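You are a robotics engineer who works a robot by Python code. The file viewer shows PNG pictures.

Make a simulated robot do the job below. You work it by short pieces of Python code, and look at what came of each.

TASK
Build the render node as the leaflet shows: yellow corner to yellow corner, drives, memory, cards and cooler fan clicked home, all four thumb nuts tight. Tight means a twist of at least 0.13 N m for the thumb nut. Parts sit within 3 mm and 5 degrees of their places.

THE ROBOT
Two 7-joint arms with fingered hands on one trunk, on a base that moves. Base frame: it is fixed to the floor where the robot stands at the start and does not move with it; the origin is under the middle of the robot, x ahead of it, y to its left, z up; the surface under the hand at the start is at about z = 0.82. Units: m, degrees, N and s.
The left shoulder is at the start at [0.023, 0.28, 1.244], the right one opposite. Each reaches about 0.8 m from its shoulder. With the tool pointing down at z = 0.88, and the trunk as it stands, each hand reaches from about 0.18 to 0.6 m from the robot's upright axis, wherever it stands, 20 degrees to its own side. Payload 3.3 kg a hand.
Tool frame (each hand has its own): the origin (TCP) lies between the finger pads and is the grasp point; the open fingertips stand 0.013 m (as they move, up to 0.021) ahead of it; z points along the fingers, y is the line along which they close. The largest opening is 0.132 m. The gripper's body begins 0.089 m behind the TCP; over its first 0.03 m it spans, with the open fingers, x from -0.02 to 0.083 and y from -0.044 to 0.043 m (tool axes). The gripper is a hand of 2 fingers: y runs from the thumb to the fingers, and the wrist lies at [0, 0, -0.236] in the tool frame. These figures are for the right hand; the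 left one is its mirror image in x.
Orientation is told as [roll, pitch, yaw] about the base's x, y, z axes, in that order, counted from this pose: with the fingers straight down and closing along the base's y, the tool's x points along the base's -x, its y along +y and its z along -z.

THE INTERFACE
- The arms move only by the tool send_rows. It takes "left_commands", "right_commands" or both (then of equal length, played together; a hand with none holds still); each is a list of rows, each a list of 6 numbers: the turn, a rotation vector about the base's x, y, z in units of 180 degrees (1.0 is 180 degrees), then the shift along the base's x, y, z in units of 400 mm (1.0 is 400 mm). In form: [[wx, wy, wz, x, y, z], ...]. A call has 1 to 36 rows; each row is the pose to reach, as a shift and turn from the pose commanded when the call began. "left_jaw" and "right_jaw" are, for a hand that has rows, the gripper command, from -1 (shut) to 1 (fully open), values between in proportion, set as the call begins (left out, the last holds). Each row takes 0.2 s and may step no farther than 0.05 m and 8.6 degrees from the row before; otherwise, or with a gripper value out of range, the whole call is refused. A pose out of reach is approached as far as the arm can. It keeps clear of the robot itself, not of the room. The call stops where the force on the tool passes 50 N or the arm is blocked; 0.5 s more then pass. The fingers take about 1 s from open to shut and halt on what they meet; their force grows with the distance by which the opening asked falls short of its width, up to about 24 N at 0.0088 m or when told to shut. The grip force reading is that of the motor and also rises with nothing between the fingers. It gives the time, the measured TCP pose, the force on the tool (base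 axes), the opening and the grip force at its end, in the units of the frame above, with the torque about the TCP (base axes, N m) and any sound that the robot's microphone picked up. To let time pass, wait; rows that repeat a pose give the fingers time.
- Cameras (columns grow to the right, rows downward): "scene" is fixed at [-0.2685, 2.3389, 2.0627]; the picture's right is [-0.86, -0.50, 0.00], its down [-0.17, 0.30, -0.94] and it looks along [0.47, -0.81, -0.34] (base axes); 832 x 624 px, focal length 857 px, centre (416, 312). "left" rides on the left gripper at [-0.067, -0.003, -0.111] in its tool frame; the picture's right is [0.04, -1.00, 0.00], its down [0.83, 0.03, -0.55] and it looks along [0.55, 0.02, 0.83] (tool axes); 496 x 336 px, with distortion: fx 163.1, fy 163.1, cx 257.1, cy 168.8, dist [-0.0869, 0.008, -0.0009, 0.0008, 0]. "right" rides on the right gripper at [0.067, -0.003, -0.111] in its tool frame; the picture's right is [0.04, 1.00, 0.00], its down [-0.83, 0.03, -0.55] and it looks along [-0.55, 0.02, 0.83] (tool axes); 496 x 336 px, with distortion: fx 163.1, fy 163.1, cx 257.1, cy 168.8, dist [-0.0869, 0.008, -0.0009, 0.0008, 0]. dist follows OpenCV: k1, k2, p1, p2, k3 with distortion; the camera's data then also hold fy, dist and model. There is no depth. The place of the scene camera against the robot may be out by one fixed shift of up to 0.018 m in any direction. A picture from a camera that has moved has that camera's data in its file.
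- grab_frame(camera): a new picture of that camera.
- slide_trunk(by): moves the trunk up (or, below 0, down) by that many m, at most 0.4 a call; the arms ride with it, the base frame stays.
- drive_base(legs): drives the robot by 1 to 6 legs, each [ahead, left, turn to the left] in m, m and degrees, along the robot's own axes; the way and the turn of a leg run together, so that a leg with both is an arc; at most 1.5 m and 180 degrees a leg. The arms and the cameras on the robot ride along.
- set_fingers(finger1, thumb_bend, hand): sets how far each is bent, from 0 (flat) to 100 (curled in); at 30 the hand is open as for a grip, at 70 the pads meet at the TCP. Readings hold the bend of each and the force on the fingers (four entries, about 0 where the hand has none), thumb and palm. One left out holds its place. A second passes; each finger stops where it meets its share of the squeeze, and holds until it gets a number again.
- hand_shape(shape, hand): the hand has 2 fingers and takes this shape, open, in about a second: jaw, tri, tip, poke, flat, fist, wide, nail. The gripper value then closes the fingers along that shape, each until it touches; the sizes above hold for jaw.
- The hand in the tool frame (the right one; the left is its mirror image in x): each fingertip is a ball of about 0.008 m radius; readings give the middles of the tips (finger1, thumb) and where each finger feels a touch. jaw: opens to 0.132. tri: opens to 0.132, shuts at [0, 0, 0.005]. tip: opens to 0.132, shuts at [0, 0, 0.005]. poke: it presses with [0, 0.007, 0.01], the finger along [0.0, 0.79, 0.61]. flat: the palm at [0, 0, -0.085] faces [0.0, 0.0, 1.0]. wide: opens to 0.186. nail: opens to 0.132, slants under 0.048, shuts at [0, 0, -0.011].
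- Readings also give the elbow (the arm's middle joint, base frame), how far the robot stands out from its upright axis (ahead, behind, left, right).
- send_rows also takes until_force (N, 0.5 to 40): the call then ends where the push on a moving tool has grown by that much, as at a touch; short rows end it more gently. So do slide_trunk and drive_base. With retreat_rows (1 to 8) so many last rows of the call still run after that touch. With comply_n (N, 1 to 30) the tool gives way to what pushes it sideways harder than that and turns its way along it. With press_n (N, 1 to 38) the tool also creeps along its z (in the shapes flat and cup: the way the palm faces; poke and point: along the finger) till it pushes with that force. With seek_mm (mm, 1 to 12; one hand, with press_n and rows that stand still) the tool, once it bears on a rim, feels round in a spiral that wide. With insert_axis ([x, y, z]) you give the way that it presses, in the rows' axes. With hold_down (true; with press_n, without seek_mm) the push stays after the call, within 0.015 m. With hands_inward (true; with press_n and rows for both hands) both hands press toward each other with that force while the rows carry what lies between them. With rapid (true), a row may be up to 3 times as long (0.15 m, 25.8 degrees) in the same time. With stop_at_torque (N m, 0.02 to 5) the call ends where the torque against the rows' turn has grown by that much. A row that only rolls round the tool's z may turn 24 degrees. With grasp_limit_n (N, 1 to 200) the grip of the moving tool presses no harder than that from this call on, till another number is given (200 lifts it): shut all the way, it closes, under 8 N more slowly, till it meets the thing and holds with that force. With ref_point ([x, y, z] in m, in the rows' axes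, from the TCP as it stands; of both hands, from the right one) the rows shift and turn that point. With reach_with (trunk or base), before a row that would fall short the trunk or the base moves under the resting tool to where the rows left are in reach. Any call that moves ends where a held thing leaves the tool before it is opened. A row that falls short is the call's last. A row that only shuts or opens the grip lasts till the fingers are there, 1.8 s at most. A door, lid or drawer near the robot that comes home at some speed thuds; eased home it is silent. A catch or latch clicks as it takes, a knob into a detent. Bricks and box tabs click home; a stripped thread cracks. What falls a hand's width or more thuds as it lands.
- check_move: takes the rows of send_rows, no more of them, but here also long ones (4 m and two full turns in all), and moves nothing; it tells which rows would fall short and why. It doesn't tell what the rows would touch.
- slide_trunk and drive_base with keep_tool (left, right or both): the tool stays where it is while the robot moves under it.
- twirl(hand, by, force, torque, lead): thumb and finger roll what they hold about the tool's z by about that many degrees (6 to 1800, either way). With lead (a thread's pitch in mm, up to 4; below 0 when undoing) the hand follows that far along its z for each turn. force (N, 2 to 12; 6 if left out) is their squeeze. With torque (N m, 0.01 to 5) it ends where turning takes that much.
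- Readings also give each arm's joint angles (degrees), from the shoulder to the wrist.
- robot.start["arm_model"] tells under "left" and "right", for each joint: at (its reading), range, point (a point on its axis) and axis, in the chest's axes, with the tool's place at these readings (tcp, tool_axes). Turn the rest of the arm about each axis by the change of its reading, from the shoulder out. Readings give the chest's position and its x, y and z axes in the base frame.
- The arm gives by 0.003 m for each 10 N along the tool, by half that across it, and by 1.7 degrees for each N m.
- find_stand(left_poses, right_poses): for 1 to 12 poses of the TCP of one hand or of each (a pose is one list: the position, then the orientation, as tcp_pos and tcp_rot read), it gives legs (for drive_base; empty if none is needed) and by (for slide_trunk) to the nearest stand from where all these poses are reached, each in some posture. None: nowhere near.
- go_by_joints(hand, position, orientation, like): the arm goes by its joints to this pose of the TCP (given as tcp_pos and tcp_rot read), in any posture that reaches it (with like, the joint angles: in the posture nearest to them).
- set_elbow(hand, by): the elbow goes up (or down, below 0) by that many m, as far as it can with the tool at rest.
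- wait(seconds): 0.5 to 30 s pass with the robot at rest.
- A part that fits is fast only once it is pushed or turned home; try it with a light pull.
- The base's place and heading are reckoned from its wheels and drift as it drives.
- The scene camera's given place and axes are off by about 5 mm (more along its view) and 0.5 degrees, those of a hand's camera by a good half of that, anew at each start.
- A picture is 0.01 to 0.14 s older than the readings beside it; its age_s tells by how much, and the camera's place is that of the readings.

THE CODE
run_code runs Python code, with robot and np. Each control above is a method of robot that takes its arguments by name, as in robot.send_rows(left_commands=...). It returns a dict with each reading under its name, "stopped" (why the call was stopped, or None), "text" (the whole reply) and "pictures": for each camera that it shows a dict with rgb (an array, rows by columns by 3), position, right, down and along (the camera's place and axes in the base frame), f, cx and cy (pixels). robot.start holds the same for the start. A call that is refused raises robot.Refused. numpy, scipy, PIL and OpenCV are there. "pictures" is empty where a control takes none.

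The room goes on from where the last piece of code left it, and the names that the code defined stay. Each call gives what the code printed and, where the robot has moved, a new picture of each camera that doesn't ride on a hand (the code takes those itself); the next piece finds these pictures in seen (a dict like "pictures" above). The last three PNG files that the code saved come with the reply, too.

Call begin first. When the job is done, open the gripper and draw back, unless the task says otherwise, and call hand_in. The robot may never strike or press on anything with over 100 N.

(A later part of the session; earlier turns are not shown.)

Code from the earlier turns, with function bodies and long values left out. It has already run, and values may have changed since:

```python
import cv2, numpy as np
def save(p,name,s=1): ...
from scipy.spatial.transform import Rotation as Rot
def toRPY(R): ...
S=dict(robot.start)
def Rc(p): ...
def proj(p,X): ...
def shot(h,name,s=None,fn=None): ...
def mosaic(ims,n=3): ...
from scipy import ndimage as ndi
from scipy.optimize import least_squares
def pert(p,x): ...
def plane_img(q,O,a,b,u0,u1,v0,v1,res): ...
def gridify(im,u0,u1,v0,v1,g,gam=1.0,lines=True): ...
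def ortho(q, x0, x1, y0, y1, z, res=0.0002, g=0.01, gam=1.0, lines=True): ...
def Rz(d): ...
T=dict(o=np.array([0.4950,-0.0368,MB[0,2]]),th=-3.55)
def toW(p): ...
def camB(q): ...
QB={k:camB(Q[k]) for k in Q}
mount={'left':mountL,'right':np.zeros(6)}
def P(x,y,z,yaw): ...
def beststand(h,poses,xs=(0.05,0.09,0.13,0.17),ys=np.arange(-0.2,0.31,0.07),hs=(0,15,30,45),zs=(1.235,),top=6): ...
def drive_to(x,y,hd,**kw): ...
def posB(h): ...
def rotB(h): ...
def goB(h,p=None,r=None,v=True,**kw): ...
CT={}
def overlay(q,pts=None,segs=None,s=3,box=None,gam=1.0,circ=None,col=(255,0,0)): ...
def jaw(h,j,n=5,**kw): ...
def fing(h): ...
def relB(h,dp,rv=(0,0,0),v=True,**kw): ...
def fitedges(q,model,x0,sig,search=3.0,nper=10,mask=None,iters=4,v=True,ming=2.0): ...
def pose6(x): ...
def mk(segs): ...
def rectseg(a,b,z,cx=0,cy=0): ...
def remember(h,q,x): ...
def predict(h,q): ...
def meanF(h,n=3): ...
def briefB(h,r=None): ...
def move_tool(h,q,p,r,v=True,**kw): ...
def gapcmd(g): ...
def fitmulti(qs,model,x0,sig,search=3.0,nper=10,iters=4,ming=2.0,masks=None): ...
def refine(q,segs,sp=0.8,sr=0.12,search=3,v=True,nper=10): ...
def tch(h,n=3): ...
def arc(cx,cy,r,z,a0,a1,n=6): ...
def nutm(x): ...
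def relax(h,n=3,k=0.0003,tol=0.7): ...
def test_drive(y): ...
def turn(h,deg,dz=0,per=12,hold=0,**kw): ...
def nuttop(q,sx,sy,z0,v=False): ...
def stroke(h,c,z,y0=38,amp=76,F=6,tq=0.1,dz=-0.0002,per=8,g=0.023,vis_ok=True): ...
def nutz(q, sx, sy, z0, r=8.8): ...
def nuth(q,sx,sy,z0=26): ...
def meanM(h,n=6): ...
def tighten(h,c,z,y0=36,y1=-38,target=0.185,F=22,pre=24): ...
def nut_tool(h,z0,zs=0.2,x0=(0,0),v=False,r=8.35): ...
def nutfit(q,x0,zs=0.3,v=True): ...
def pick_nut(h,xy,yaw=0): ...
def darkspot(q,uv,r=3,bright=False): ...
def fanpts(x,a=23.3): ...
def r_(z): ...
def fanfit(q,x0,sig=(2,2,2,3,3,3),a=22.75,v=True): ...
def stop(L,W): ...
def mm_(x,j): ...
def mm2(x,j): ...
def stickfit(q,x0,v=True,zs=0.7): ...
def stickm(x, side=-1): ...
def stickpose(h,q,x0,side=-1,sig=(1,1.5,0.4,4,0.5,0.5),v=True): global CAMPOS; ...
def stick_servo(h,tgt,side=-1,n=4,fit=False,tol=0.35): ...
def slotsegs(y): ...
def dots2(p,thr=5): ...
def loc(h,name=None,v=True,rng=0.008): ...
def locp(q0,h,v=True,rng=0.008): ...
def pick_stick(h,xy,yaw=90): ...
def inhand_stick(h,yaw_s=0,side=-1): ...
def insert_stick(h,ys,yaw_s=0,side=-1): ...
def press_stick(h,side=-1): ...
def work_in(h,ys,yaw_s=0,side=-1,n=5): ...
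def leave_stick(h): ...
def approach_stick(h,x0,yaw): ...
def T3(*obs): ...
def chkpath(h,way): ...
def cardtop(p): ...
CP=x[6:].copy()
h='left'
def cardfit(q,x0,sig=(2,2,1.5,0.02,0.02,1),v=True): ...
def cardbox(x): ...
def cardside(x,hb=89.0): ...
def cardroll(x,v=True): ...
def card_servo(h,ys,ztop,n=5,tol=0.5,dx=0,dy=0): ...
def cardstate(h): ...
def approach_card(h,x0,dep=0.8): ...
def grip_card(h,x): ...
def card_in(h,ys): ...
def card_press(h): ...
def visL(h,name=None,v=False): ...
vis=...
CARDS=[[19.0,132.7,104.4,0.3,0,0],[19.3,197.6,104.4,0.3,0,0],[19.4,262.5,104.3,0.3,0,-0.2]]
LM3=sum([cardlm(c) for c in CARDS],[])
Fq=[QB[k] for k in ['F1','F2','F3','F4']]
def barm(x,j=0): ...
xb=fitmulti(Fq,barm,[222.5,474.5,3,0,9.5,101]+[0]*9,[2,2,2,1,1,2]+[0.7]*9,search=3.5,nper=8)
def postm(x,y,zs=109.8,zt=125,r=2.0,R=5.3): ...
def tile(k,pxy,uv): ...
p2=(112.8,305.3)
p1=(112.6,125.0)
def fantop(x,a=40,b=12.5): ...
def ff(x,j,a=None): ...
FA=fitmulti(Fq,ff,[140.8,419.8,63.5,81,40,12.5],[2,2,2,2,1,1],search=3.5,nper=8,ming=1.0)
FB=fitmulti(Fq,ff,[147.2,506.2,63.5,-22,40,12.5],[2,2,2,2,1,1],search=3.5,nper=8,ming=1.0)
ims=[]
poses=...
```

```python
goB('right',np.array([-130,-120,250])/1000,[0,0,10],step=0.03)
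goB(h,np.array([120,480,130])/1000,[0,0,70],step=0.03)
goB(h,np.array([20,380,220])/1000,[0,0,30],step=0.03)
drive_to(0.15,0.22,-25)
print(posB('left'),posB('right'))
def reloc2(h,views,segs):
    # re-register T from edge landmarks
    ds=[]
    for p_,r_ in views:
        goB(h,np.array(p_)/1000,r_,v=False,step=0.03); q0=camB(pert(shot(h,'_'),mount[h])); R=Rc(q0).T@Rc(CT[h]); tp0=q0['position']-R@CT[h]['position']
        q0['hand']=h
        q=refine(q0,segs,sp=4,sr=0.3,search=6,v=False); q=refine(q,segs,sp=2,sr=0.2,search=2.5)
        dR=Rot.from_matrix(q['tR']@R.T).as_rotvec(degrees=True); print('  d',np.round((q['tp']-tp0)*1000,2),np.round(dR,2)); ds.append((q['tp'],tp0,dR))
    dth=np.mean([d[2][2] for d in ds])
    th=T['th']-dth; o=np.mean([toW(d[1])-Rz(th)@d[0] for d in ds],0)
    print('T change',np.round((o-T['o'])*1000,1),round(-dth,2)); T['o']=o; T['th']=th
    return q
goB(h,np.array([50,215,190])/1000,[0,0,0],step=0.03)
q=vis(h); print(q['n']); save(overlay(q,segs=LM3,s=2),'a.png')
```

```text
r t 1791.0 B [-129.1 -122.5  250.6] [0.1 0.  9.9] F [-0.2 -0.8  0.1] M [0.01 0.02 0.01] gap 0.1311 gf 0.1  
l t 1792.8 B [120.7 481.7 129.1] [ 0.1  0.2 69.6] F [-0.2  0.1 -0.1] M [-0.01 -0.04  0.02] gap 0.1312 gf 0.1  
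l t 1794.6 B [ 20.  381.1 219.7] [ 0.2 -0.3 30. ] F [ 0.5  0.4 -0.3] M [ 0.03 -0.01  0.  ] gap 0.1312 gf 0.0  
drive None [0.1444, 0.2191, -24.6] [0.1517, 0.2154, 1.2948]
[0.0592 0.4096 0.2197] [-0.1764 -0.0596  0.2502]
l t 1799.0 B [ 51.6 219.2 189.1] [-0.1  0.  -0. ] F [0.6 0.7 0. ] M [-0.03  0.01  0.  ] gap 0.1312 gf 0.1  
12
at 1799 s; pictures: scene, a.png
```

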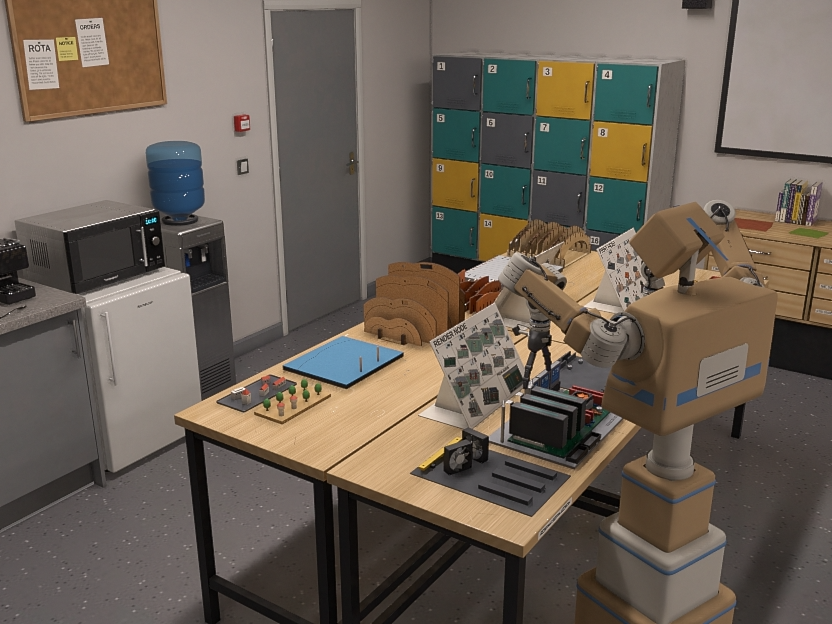

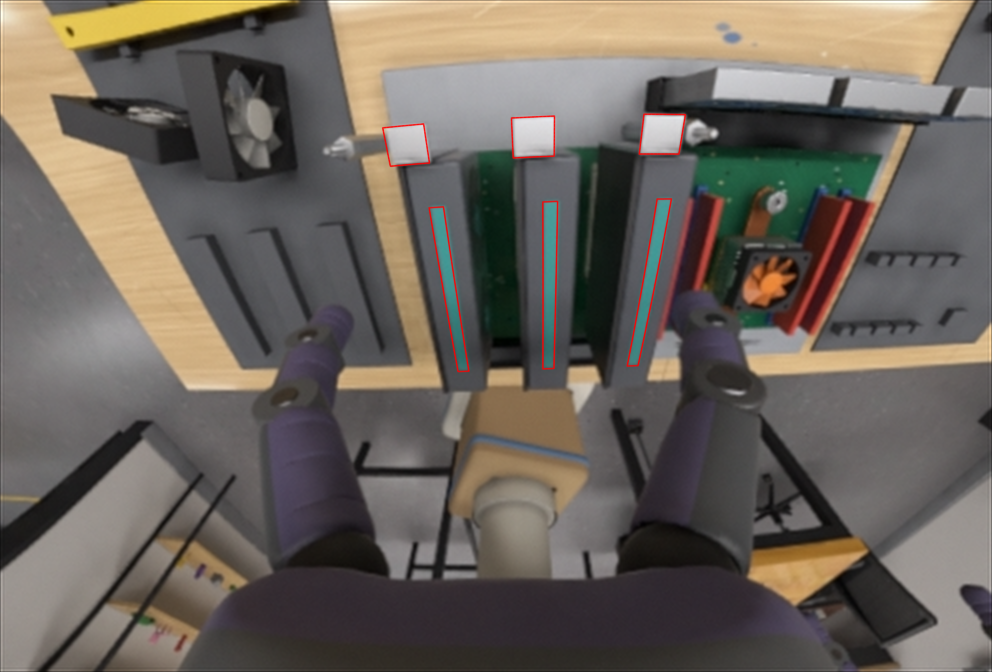

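```python
q=reloc2(h,[([50,215,175],[0,0,0]),([90,215,170],[0,0,0]),([70,215,170],[0,0,20])],LM3)
goB(h,np.array([100,215,170])/1000,[0,0,90],step=0.03)
q0=vis(h,'P5'); q=refine(q0,LM3,sp=2,sr=0.2); print(q0['n'],np.round(q0['tp']*1000,1),np.round(q['tp']*1000,1),toRPY(q0['tR']),toRPY(q['tR']))
save(overlay(q,segs=LM3+postm(113.8,306.3,111.4,130)+postm(113.9,125.2,111.4,130),s=4,box=(110,0,250,270)),'a.png')
jaw(h,gapcmd(0.028),n=5)
if chkpath(h,[([130,400,165],0),([223,474.7,110],0),([223,474.7,0],0)]):
    goB(h,np.array([130,400,165])/1000,[0,0,90],step=0.03)
    goB(h,np.array([223,474.7,110])/1000,[0,0,90],step=0.03)
    goB(h,np.array([225,474.7,60])/1000,[0,0,90],step=0.015,until_force=3)
    q=vis(h,'F5'); save(overlay(q,segs=barm(xb[:6]),s=2.5),'b.png')
```

```text
fit n 240 / 240 rms px 0.23 x [ 0.   -0.02 -0.   -0.01 -0.   -0.  ] sd [0.34 0.25 0.1  0.07 0.09 0.05]
  d [0.38 2.54 0.44] [0.07 0.12 0.07]
fit n 239 / 240 rms px 0.17 x [-0.02 -0.01  0.   -0.    0.01  0.  ] sd [0.3  0.22 0.11 0.06 0.08 0.04]
  d [ 0.22  2.55 -0.03] [-0.04  0.1   0.08]
fit n 240 / 240 rms px 0.22 x [-0.02  0.01 -0.    0.    0.01  0.  ] sd [0.31 0.26 0.1  0.07 0.08 0.05]
  d [-0.58  1.51 -0.41] [-0.04 -0.1  -0.  ]
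T change [-0.3 -2.1 -0. ] -0.05
l t 1803.8 B [100.2 213.3 170.5] [ 0.1 -0.3 89.8] F [ 0.2 -0.5 -1.2] M [ 0.01  0.01 -0.03] gap 0.1312 gf 0.0  
fit n 228 / 240 rms px 0.25 x [-2.55 -0.81 -1.51 -0.04  0.43  0.04] sd [0.28 0.35 0.15 0.09 0.08 0.04]
-2 [100.  212.8 169.7] [ 98.5 214.3 170.6] [ 0.1718 -0.3797 89.7518] [-0.2121 -0.321  89.9543]
10 every row is in reach
left fingertips at the last pose, as now bent (base frame): [[0.728, 0.415, 0.835], [0.773, 0.412, 0.836]]
l t 1809.4 B [132.7 400.5 164.7] [-0.2  0.1 90.1] F [-0.2  0.7 -1.1] M [-0.01 -0.   -0.01] gap 0.029 gf 0.0  
l t 1810.9 B [221.1 473.5 111.3] [-0.   0.2 90. ] F [-0.1 -0.   0.2] M [-0.01  0.03 -0.03] gap 0.029 gf 0.0  
l t 1813.4 B [225.3 472.6  57.2] [-0.2  0.2 90. ] F [0.2 0.2 1.2] M [-0.    0.02 -0.01] gap 0.029 gf 0.0
at 1813 s; pictures: scene, a.png, b.png
```

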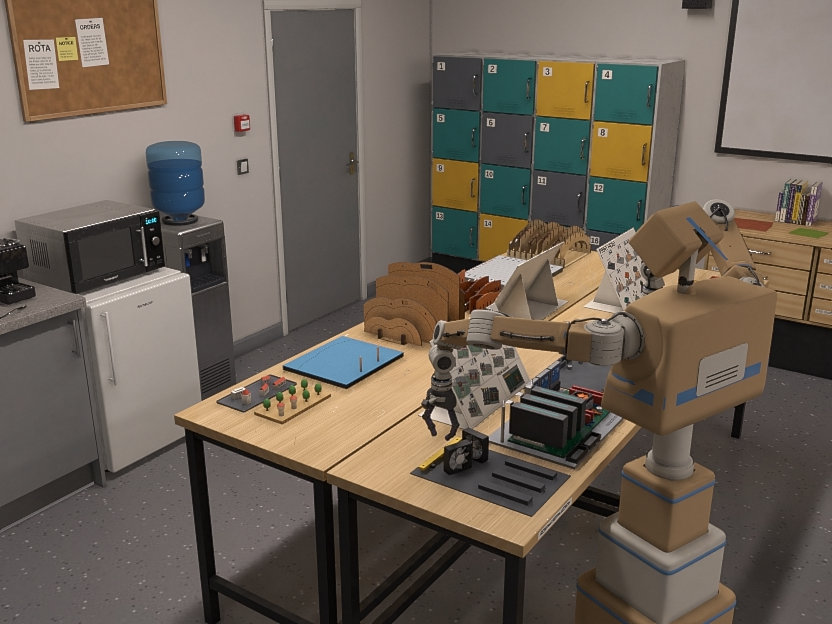

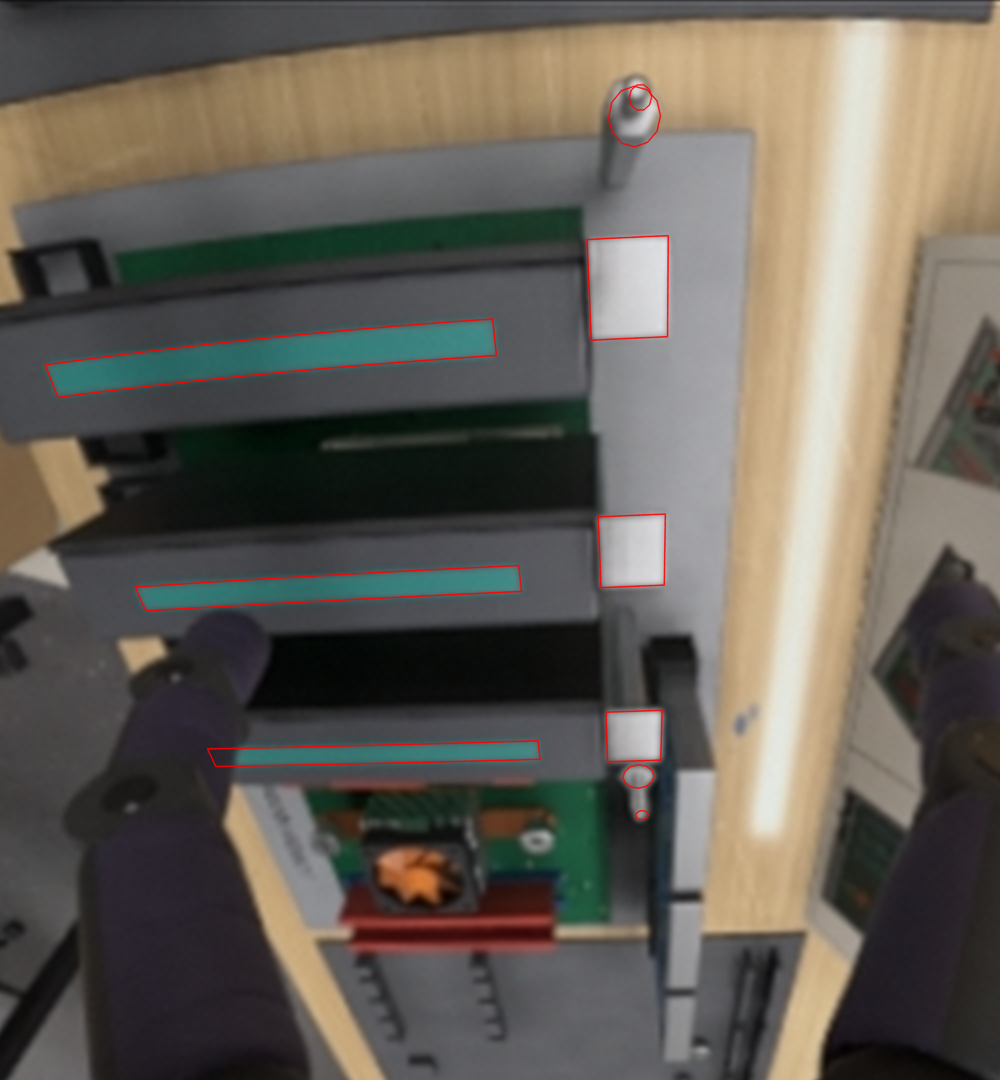

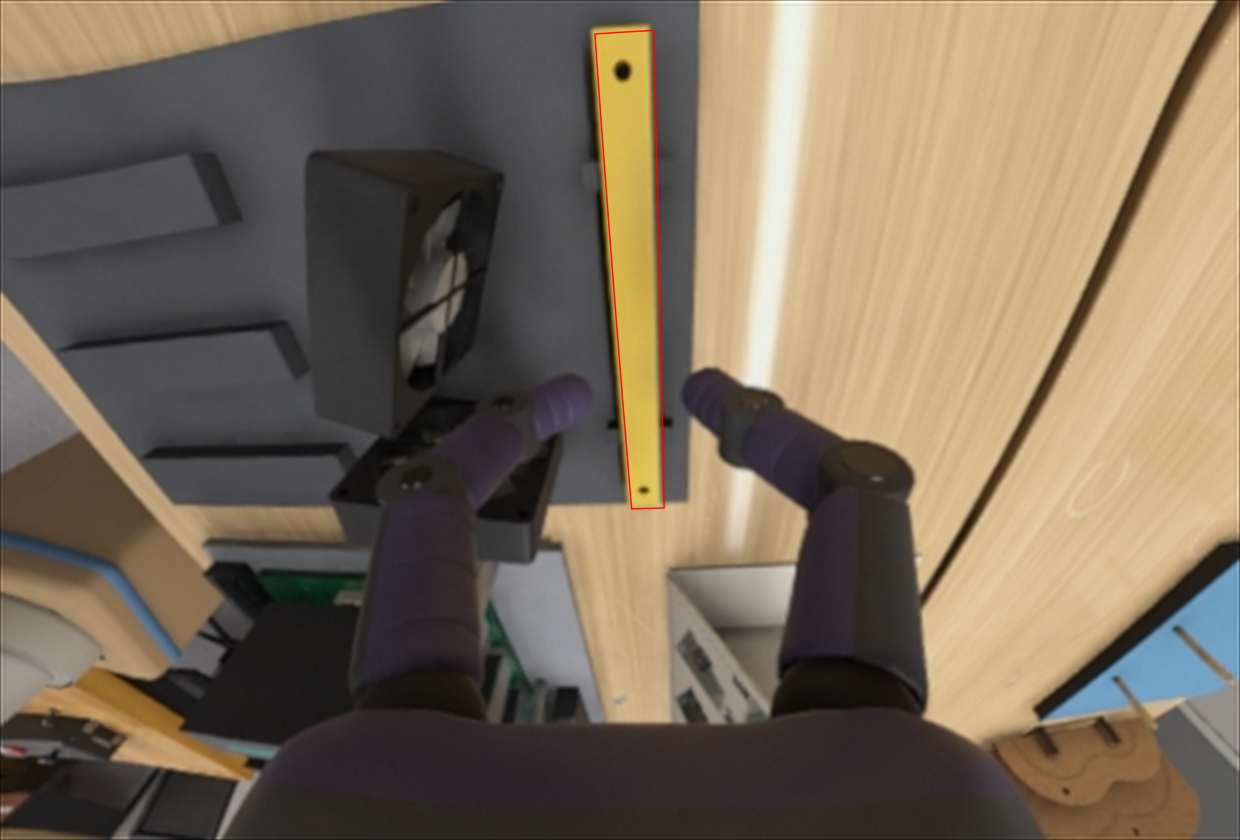

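```python
BW,BL,BH=9.2,102.4,90.4
barsegs=[((-BW,-BL,0),(-BW,-25,0)),((-BW,20,0),(-BW,BL-8,0)),((BW,-BL,0),(BW,-25,0)),((BW,20,0),(BW,BL-8,0)),((-BW,-BL,0),(BW,-BL,0))]
barM=mk(barsegs)
def holes(x): c,R=pose6(x); return np.array([c+R@np.array([0,s*BH,0])/1000 for s in (-1,1)])
def barfit(q,x0,sig=(2,2,1.5,0.05,0.02,1),v=True):
    x=fitedges(q,barM,x0,sig,nper=8,search=3,v=False)
    uv=[]
    for p_,r_ in zip(proj(q,holes(x)),(2,4)):
        g=ndi.gaussian_filter(q['rgb'][...,0].astype(float),0.5); u,v_=np.round(p_).astype(int)
        for it in range(3):
            R_=r_+1; w=g[max(v_-R_,0):v_+R_+1,u-R_:u+R_+1]; yy,xx=np.mgrid[max(v_-R_,0):v_+R_+1,u-R_:u+R_+1]
            d=np.clip(np.percentile(w,75)-0.25*(np.percentile(w,75)-w.min())-w,0,None); cu,cv=(d*xx).sum()/d.sum(),(d*yy).sum()/d.sum(); u,v_=int(round(cu)),int(round(cv))
        uv.append([cu,cv])
    uv=np.array(uv); sig=np.array(sig,float)
    s=least_squares(lambda z:np.r_[(proj(q,holes(x+z*sig))-uv).ravel()/0.15,z*[3,1,1,1,1,3]],np.zeros(6)); x2=x+s.x*sig
    if v: print('bar edges',np.round(x,2),'holes',np.round(x2,2),'res',np.round(s.fun[:4]*0.15,2))
    return x2
q=vis(h); x=barfit(q,[222.3,475.5,3.9,0,0,0])
move_tool(h,q,np.array([x[0],x[1],x[2]+18])/1000,[0,0,90+x[5]],step=0.005,until_force=2.5)
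q=vis(h); x=barfit(q,x); print(np.round(q['tp']*1000,1))
move_tool(h,q,np.array([x[0],x[1],x[2]+4])/1000,[0,0,90+x[5]],step=0.003,until_force=2.5)
q=vis(h); x=barfit(q,x); print(np.round(q['tp']*1000,1))
relB(h,[0,0,-0.014],step=0.0008,until_force=1.8); print(meanF(h,3)); fing(h)
q=vis(h); x=barfit(q,x); print('tcp-bar',np.round(q['tp']*1000-x[:3],2))
save(overlay(q,segs=barM(x),pts=holes(x),s=3,box=(130,0,260,280),gam=0.8),'a.png')
```

```text
bar edges [221.85 475.81   3.09  -0.    -0.    -0.12] holes [222.01 476.17   3.39  -0.    -0.    -0.18] res [-0.   -0.01 -0.01  0.  ]
l t 1815.6 B [224.7 475.9  22.5] [-0.2  0.2 90. ] F [1.1 0.1 0.2] M [-0.03 -0.01  0.01] gap 0.029 gf 0.1  
bar edges [223.72 475.51   1.83  -0.01  -0.     0.  ] holes [223.84 475.75   2.14  -0.01  -0.    -0.04] res [-0. -0. -0.  0.]
[224.1 476.5  21.6]
l t 1817.4 B [224.1 475.3   6.5] [-0.2  0.2 90. ] F [ 0.1 -0.1  0.3] M [-0.01 -0.02  0.02] gap 0.029 gf 0.1  
bar edges [223.31 473.31   1.76  -0.01  -0.    -0.  ] holes [223.48 475.04   2.88  -0.01  -0.    -0.03] res [-0.   -0.01 -0.    0.01]
[222.7 476.5   6.3]
l t 1820.9 B [222.1 475.   -1.4] [-0.2  0.2 90. ] F [0.9 0.2 0.6] M [-0.02  0.01 -0.01] gap 0.0296 gf 0.0 STOP stopped in row 15 (left hand): the force on the tool changed by as much as was asked; the commanded pose now l 
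[-0.09 -0.31  0.89]
1821.7 jaw gap 0.0281 gf 0.0 tips [[-0.1, 21.9, 6.1], [0.1, -23.2, 3.3]] bend [62.0, 61.0] ff [2.0, 0.0, 0.0, 0.1, 0.0, 0.1] {'left_touch': [[-0.0002, 0.0211, 0.0154], None]}
bar edges [222.43 472.53   1.45  -0.02   0.    -0.04] holes [222.59 473.69   2.1   -0.02   0.    -0.1 ] res [-0.   -0.01 -0.    0.  ]
tcp-bar [-0.89  0.9  -4.76]
at 1822 s; pictures: scene, a.png
```

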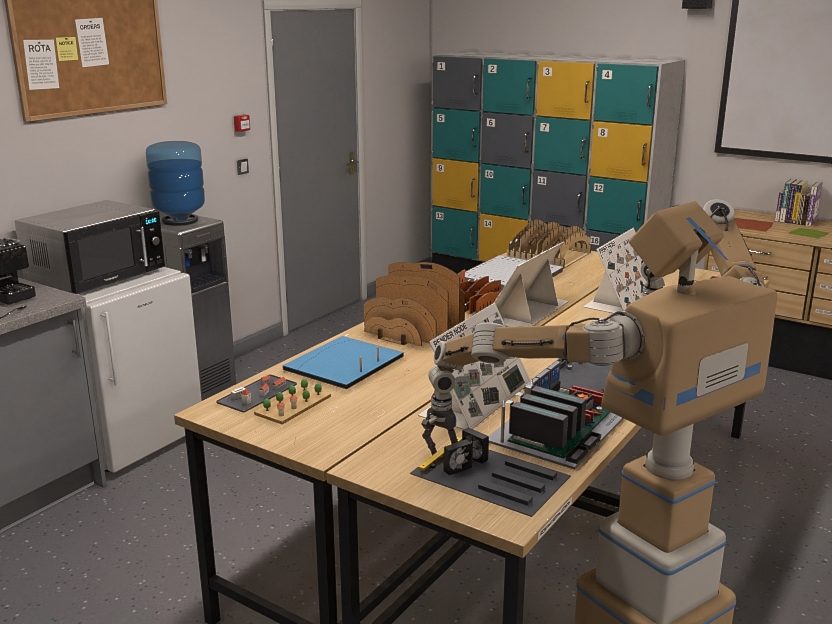

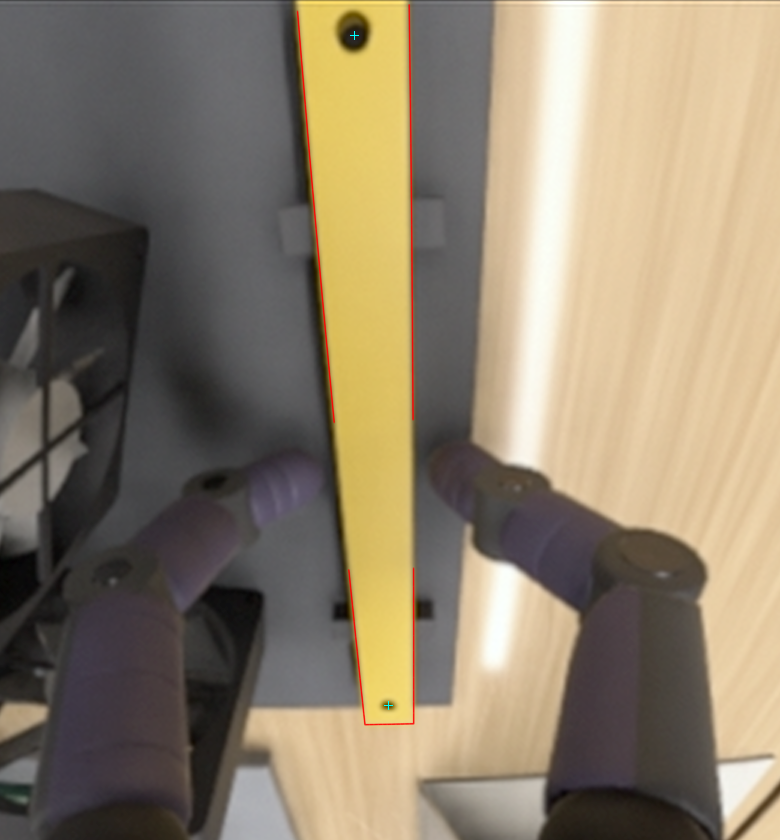

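```python
holesegs=arc(0,-BH,2.7,0,0,360,8)+arc(0,BH,2.7,0,0,360,10)
barM2=mk(barsegs+holesegs)
def barfit2(q,x0,sig=(1,1,1,0.05,0.02,0.5),v=True): return fitedges(q,barM2,x0,sig,nper=4,search=2,v=v)
relB(h,[0.0007,-0.0005,0.0072],step=0.002,hold=1)
for i in range(4):
    q=vis(h); x=barfit(q,x,v=False); x=barfit2(q,x,v=False); e=x[:3]+[0,0,2.3]-q['tp']*1000; print(np.round(e,2),np.round(toRPY(q['tR']),2))
    if abs(e[0])<0.8 and abs(e[1])<1.2 and abs(e[2])<0.6: break
    if i<3: relB(h,e/1000,hold=1,v=False)
jaw(h,-1,n=6,grasp_limit_n=12); tch(h,3); briefB(h)
q=vis(h); x=barfit2(q,x,sig=(1,1,1,0.3,0.02,0.5)); print('tcp-bar',np.round(q['tp']*1000-x[:3],2)); remember(h,q,x)
relB(h,[0,0,0.008],step=0.002,hold=1); print(meanF(h,4)); tch(h,2)
q=vis(h); x=barfit2(q,predict(h,q),sig=(1,1,1,1,0.02,0.5)); print('tcp-bar',np.round(q['tp']*1000-x[:3],2)); remember(h,q,x)
save(overlay(q,segs=barM2(x),s=3,box=(130,0,260,280),gam=0.8),'a.png')
```

```text
l t 1823.7 B [224.1 475.7   4.5] [-0.   0.2 89.6] F [ 0.3 -0.2  0. ] M [-0.05  0.01  0.02] gap 0.0295 gf 0.1  
[ 0.18 -1.36  1.41] [ 0.02  0.11 89.6 ]
[ 0.47  0.46 -0.89] [ 0.01  0.11 89.64]
[-0.27  0.12 -0.04] [ 0.    0.11 89.71]
t 1828.7 touch [[0.3, 8.6, 4.9], [0.1, -9.1, 4.2]] gap 0.0152 ff [10.6, 0.0, 0.1, 0.0, 10.6, 0.0] tips [[0.9, 15.0, 4.6], [0.1, -14.6, 3.5]]
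l t 1828.7 B [224.8 473.7   5.3] [-0.   0.2 89.6] F [1.3 0.6 0.5] M [0.01 0.04 0.  ] gap 0.0152 gf 11.8  
fit n 92 / 92 rms px 0.2 x [223.03 474.89   3.     0.51   0.    -0.12] sd [0.05 0.18 0.34 0.28 0.02 0.03]
tcp-bar [-0.    0.06  1.29]
l t 1830.0 B [224.9 474.6  11.8] [-0.   0.2 89.6] F [ 0.5  0.  -0.5] M [ 0.03 -0.01  0.  ] gap 0.0152 gf 12.5  
[-0.14 -0.09 -0.46]
t 1831.9 touch [[-0.4, 9.1, 4.4], [-0.1, -9.0, 3.8]] gap 0.0152 ff [10.5, 0.1, 0.1, 0.0, 10.4, 0.0] tips [[0.9, 15.0, 4.6], [0.1, -14.6, 3.5]]
fit n 92 / 92 rms px 0.21 x [223.71 475.09  10.     0.83  -0.04  -0.2 ] sd [0.05 0.17 0.34 0.28 0.02 0.04]
tcp-bar [-0.02  0.25  0.97]
at 1832 s; pictures: scene, a.png
```

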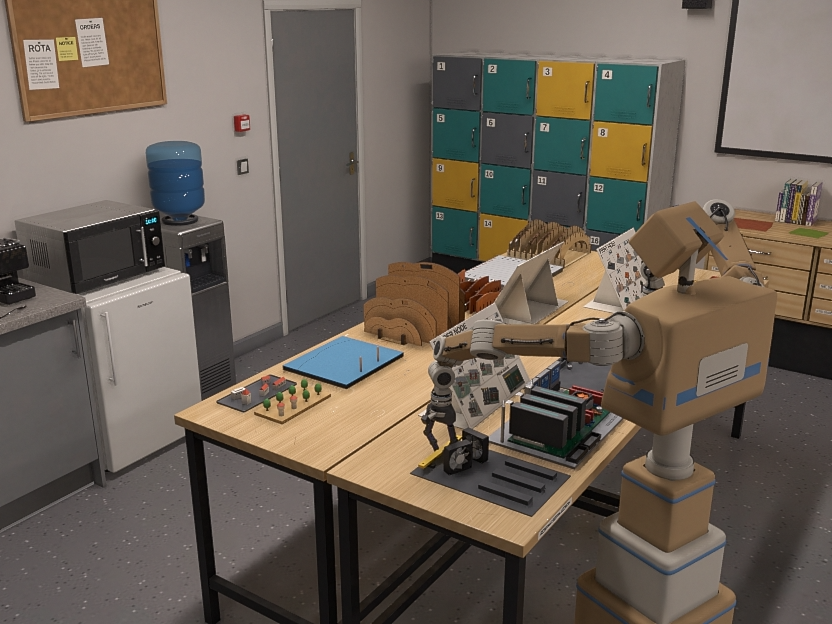

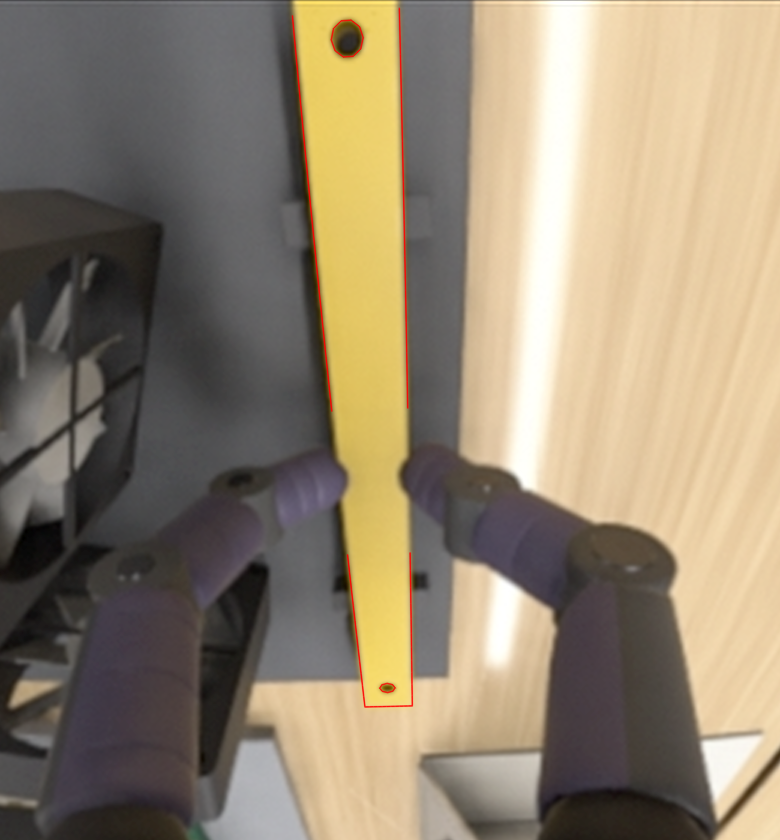

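```python
x=barfit2(q,np.r_[x[:2],q['tp'][2]*1000-2,0.3,0,x[5]],sig=(1,1,1,0.05,0.02,0.5)); remember(h,q,x); print('tcp-bar',np.round(q['tp']*1000-x[:3],2))
goB(h,np.array([226,475,90])/1000,[0,0,90],step=0.01)
goB(h,np.array([200,470,165])/1000,[0,0,90],step=0.015)
goB(h,np.array([135,400,165])/1000,[0,0,90],step=0.015)
goB(h,np.array([135,216,165])/1000,[0,0,90],step=0.015); tch(h,1)
goB(h,np.array([133,215.7,146])/1000,[0,0,90],step=0.005,until_force=2.5)
LMB=sum([mk([((-20,-CP[1],0),(CP[0],-CP[1],0)),((-20,CP[1],0),(CP[0],CP[1],0)),((CP[0],-CP[1],0),(CP[0],CP[1],0))])(c) for c in CARDS[1:]],[])
q0=vis(h,'P6'); q=refine(q0,LMB,sp=1.5,sr=0.1); print(np.round(q0['tp']*1000,1),np.round(q['tp']*1000,1))
x=barfit2(q,predict(h,q),sig=(1,1,0.3,0.1,0.02,0.5))
save(overlay(q,segs=LMB+barM2(x)+postm(113.8,306.3,111.4,130)+postm(113.9,125.2,111.4,130),s=4,box=(110,0,250,270)),'a.png')
```

```text
fit n 92 / 92 rms px 0.22 x [223.68 475.41   9.4    0.31  -0.    -0.17] sd [0.05 0.05 0.1  0.05 0.02 0.03]
tcp-bar [ 0.01 -0.07  1.57]
l t 1833.9 B [226.2 474.9  89.1] [ 0.1 -0.3 90.1] F [ 0.7 -0.1 -1.3] M [0.01 0.02 0.03] gap 0.0152 gf 12.3  
l t 1835.8 B [199.1 471.6 166.5] [-0.1  0.1 90.1] F [-0.6 -0.  -0.9] M [ 0.   -0.04  0.01] gap 0.0152 gf 12.1  
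l t 1838.0 B [136.4 399.2 165.5] [-0.1  0.1 90.1] F [-0.2  0.9 -0.9] M [-0.03  0.01  0.01] gap 0.0152 gf 12.5  
l t 1841.8 B [133.4 215.6 164.7] [-0.  -0.1 89.9] F [0.2 0.3 0.3] M [-0.01  0.02  0.01] gap 0.0151 gf 12.3  
t 1842.3 touch [[0.2, 9.1, 3.9], [-0.3, -9.3, 4.4]] gap 0.0151 ff [10.5, 0.0, 0.0, 0.0, 10.4, 0.0] tips [[0.9, 15.0, 4.6], [0.1, -14.6, 3.5]]
l t 1843.6 B [133.  214.4 145.6] [ 0.1  0.  89.5] F [0.1 0.  0.4] M [-0.02 -0.01 -0.01] gap 0.0152 gf 11.7  
fit n 57 / 60 rms px 0.12 x [ 0.18 -1.04 -1.03  0.02  0.06 -0.29] sd [0.35 0.4  0.32 0.1  0.12 0.12]
[131.9 214.  145.3] [132.3 215.4 145.5]
fit n 91 / 92 rms px 0.38 x [132.26 215.46 143.94   0.44   0.27  -0.08] sd [0.05 0.07 0.13 0.09 0.02 0.03]
at 1844 s; pictures: scene, a.png
```

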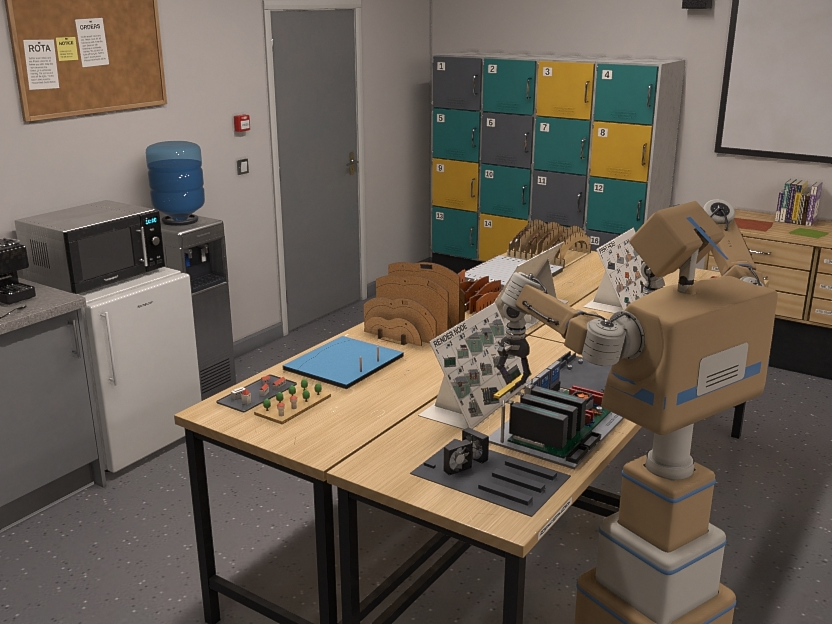

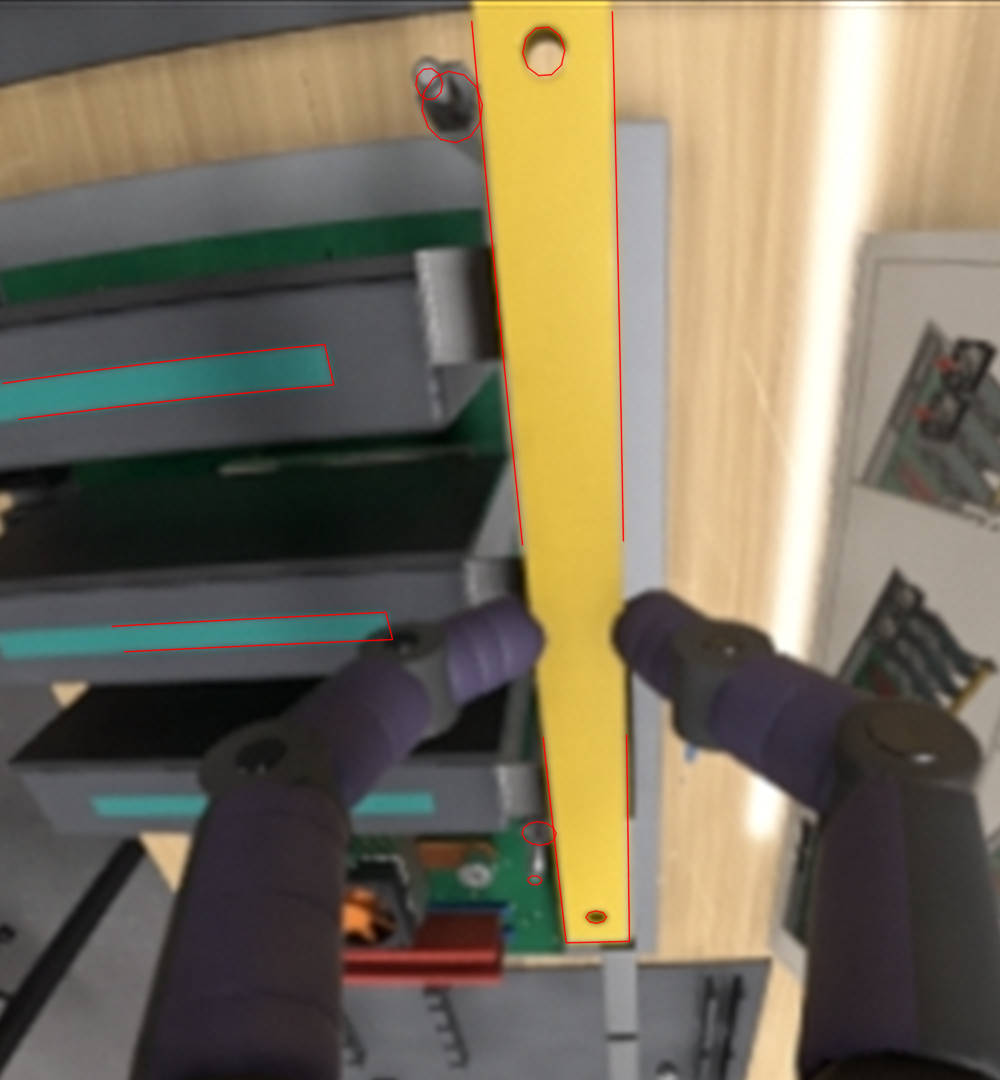

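```python
remember(h,q,x)
LMB=sum([mk([((-20,-CP[1],0),(xx,-CP[1],0)),((-20,CP[1],0),(xx,CP[1],0))]+([((CP[0],-CP[1],0),(CP[0],CP[1],0))] if xx>55 else []))(c) for c,xx in zip(CARDS[1:],(35,CP[0]))],[])
def barvis(v=False):
    q0=vis(h); q=refine(q0,LMB,sp=1.2,sr=0.08,v=False); x=predict(h,q); x=barfit2(q,x,sig=(0.5,0.5,0.2,0.3,0.02,0.3),v=False); return q,x
def bar_servo(tgt,n=5,tol=0.35):
    for i in range(n+1):
        q,x=barvis(); e=(holes(tgt)-holes(x))*1000; print('  bar',np.round(x,2),'hole err',np.round(e,2).tolist())
        if i==n or (np.abs(e[:,:2]).max()<tol and np.abs(e[:,2]).max()<1.3): break
        c,R=pose6(x); ea=Rot.from_matrix(pose6(tgt)[1]@R.T).as_rotvec(degrees=True)
        rv=np.array([ea[0]*(abs(ea[0])>0.5),0,ea[2]*(abs(ea[2])>0.12)])
        relB(h,e.mean(0)/1000,rv,hold=1,step=0.004,v=False)
    return q,x
TG=[114.05,216.8,140.5,0.3,0,0.12]
q,x=bar_servo(TG,n=6)
def barview(q,x):
    ims=[]
    for p_ in holes(x)[::-1]:
        c=proj(q,p_)[0]; box=(int(c[0])-20,max(int(c[1])-15,0),40,36)
        ims+=[overlay(q,s=11,box=box),overlay(q,segs=barM2(x)+postm(113.8,307.3,111.4,130)+postm(114.3,126.2,111.4,130),s=11,box=box)]
    save(np.hstack(ims),'a.png')
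barview(q,x)
```

```text
bar [132.11 215.3  144.08   0.44   0.23  -0.2 ] hole err [[-17.56, 1.49, -3.37], [-18.56, 1.5, -3.8]]
  bar [113.95 218.93 141.31   0.48   0.1    0.37] hole err [[-0.29, -2.13, -0.53], [0.49, -2.13, -1.1]]
  bar [114.17 217.34 140.99   0.65   0.13   0.37] hole err [[-0.51, -0.54, 0.05], [0.28, -0.53, -1.03]]
  bar [113.43 216.02 139.84   0.81   0.25  -0.17] hole err [[1.07, 0.77, 1.47], [0.16, 0.79, -0.14]]
  bar [114.36 216.96 140.36   0.51   0.31   0.09] hole err [[-0.27, -0.16, 0.48], [-0.35, -0.16, -0.2]]
  bar [113.75 216.   141.05   0.47   0.29   0.03] hole err [[0.44, 0.8, -0.29], [0.16, 0.8, -0.82]]
  bar [113.9  216.39 140.28   0.45   0.36   0.04] hole err [[0.27, 0.41, 0.46], [0.02, 0.41, -0.02]]
at 1848 s; pictures: scene, a.png
```

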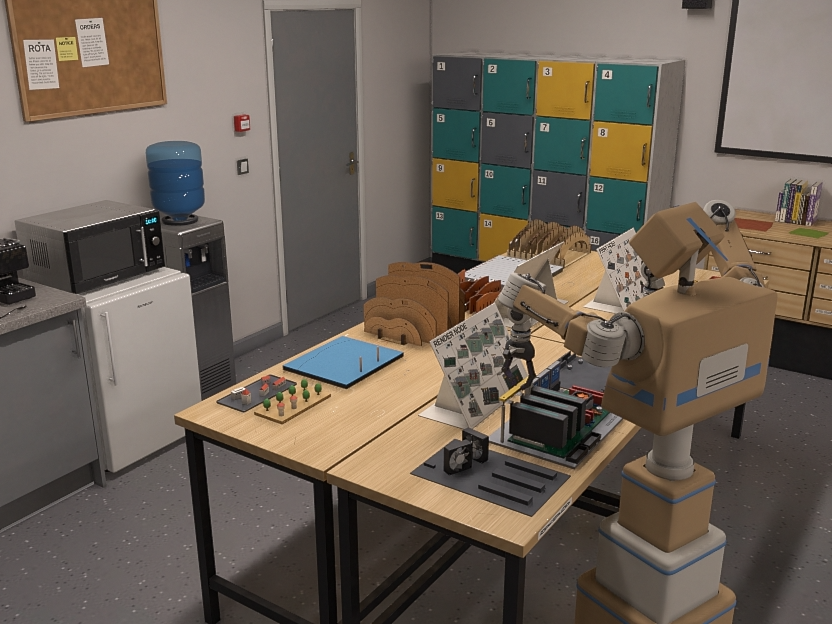

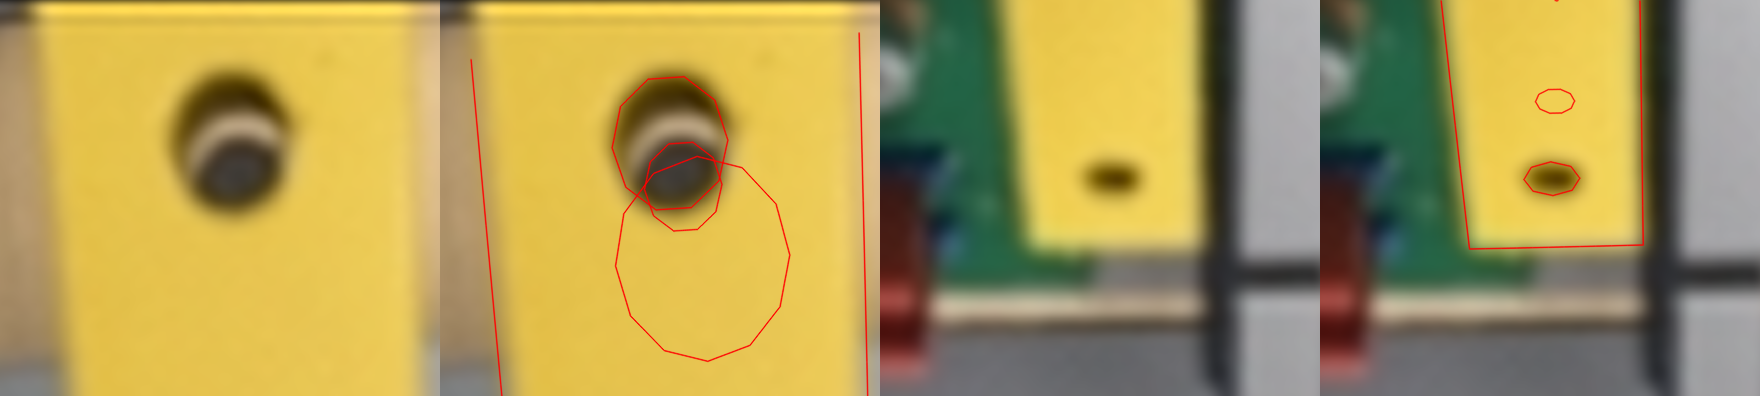

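```python
remember(h,q,x)
def barstate():
    q0=vis(h); q=refine(q0,LMB,sp=1.2,sr=0.08,v=False); xp=predict(h,q); x=fitedges(q,barM,xp,(0.5,0.5,0.2,1.5,0.02,0.5),nper=8,search=3,v=False)
    print('  bar',np.round(x,2),'F',meanF(h,3),'M',S[h+'_moment']); return q,x
for k in range(3):
    relB(h,[0,0,-0.003],step=0.0006,until_force=2)
    stp=S['stopped']; q,x=barstate()
    if stp or abs(x[3]-0.45)>1.0: break
barview(q,x)
```

```text
l t 1849.8 B [115.6 215.2 137.5] [ 0.2  0.1 89.8] F [ 0.6 -0.1 -0.5] M [ 0.   -0.02  0.01] gap 0.0151 gf 11.9  
  bar [114.69 217.29 135.9   -1.83   0.22   0.36] F [ 0.59  0.11 -0.57] M [-0.01, 0.02, -0.02]
at 1850 s; pictures: scene, a.png
```

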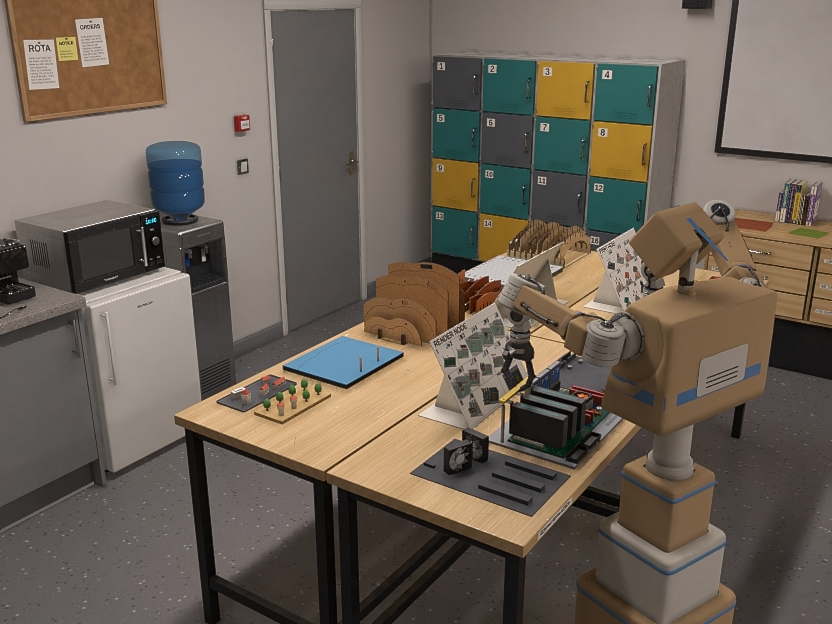

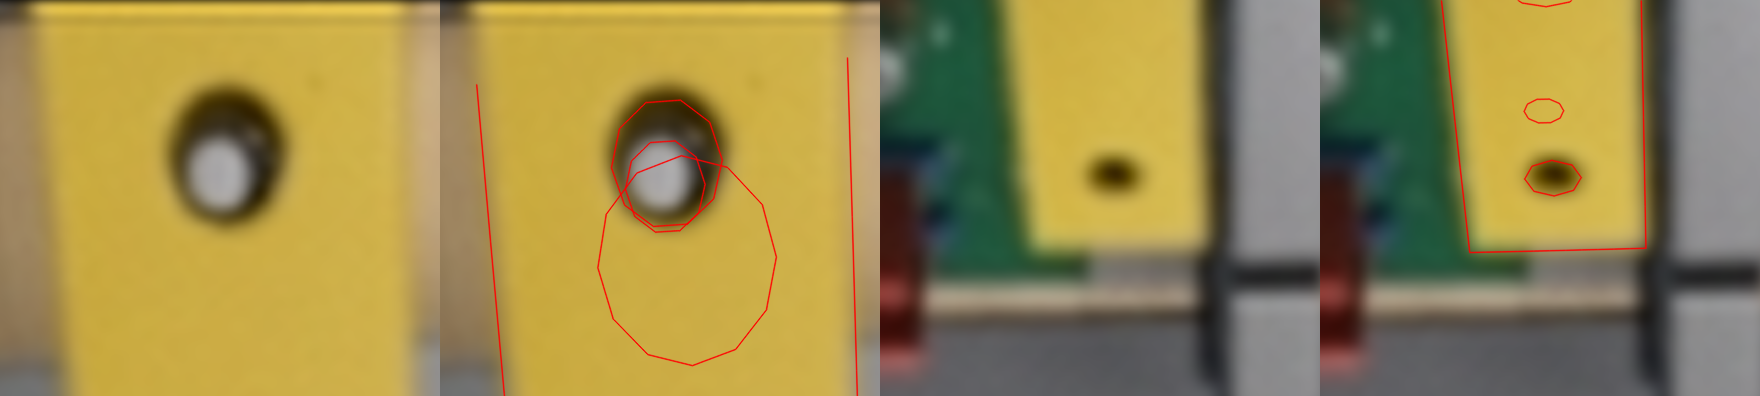

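```python
remember(h,q,x)
def barstate():
    q0=vis(h); q=refine(q0,LMB,sp=1.2,sr=0.08,v=False); xp=predict(h,q); x=fitedges(q,barM,xp,(0.5,0.5,0.2,1.5,0.02,0.5),nper=8,search=3,v=False)
    x=fitedges(q,barM2,x,(0.5,0.5,0.2,1.5,0.02,0.5),nper=4,search=2,v=False); remember(h,q,x)
    print('  bar',np.round(x,2),'holes',np.round(holes(x)*1000,1).tolist(),'F',meanF(h,3)); return q,x
q,x=barstate()
relB(h,[-0.0007,-0.0003,0],[0,0,-0.35],hold=1); q,x=barstate()
relB(h,[0,0,-0.002],step=0.0005,until_force=2); q,x=barstate()
barview(q,x)
```

```text
bar [114.82 218.27 135.42  -2.39   0.23   0.42] holes [[115.5, 128.0, 139.2], [114.1, 308.6, 131.6]] F [-0.24  0.37 -1.02]
l t 1851.7 B [116.3 215.1 136.8] [ 0.3  0.1 89.4] F [ 0.3  0.3 -0.5] M [-0.02  0.02 -0.03] gap 0.0151 gf 11.5  
  bar [114.14 216.92 134.92  -0.48   0.46  -0.03] holes [[114.1, 126.5, 135.7], [114.2, 307.3, 134.2]] F [-0.01 -0.01 -0.52]
l t 1853.8 B [114.7 216.  136.9] [ 0.2  0.1 89.4] F [ 1.1  0.5 -0.5] M [ 0.01 -0.05 -0.01] gap 0.0151 gf 11.9  
  bar [112.82 218.11 133.71  -1.17   0.29   0.1 ] holes [[113.0, 127.7, 135.5], [112.7, 308.5, 131.9]] F [ 1.65 -0.34 -0.43]
at 1855 s; pictures: scene, a.png
```

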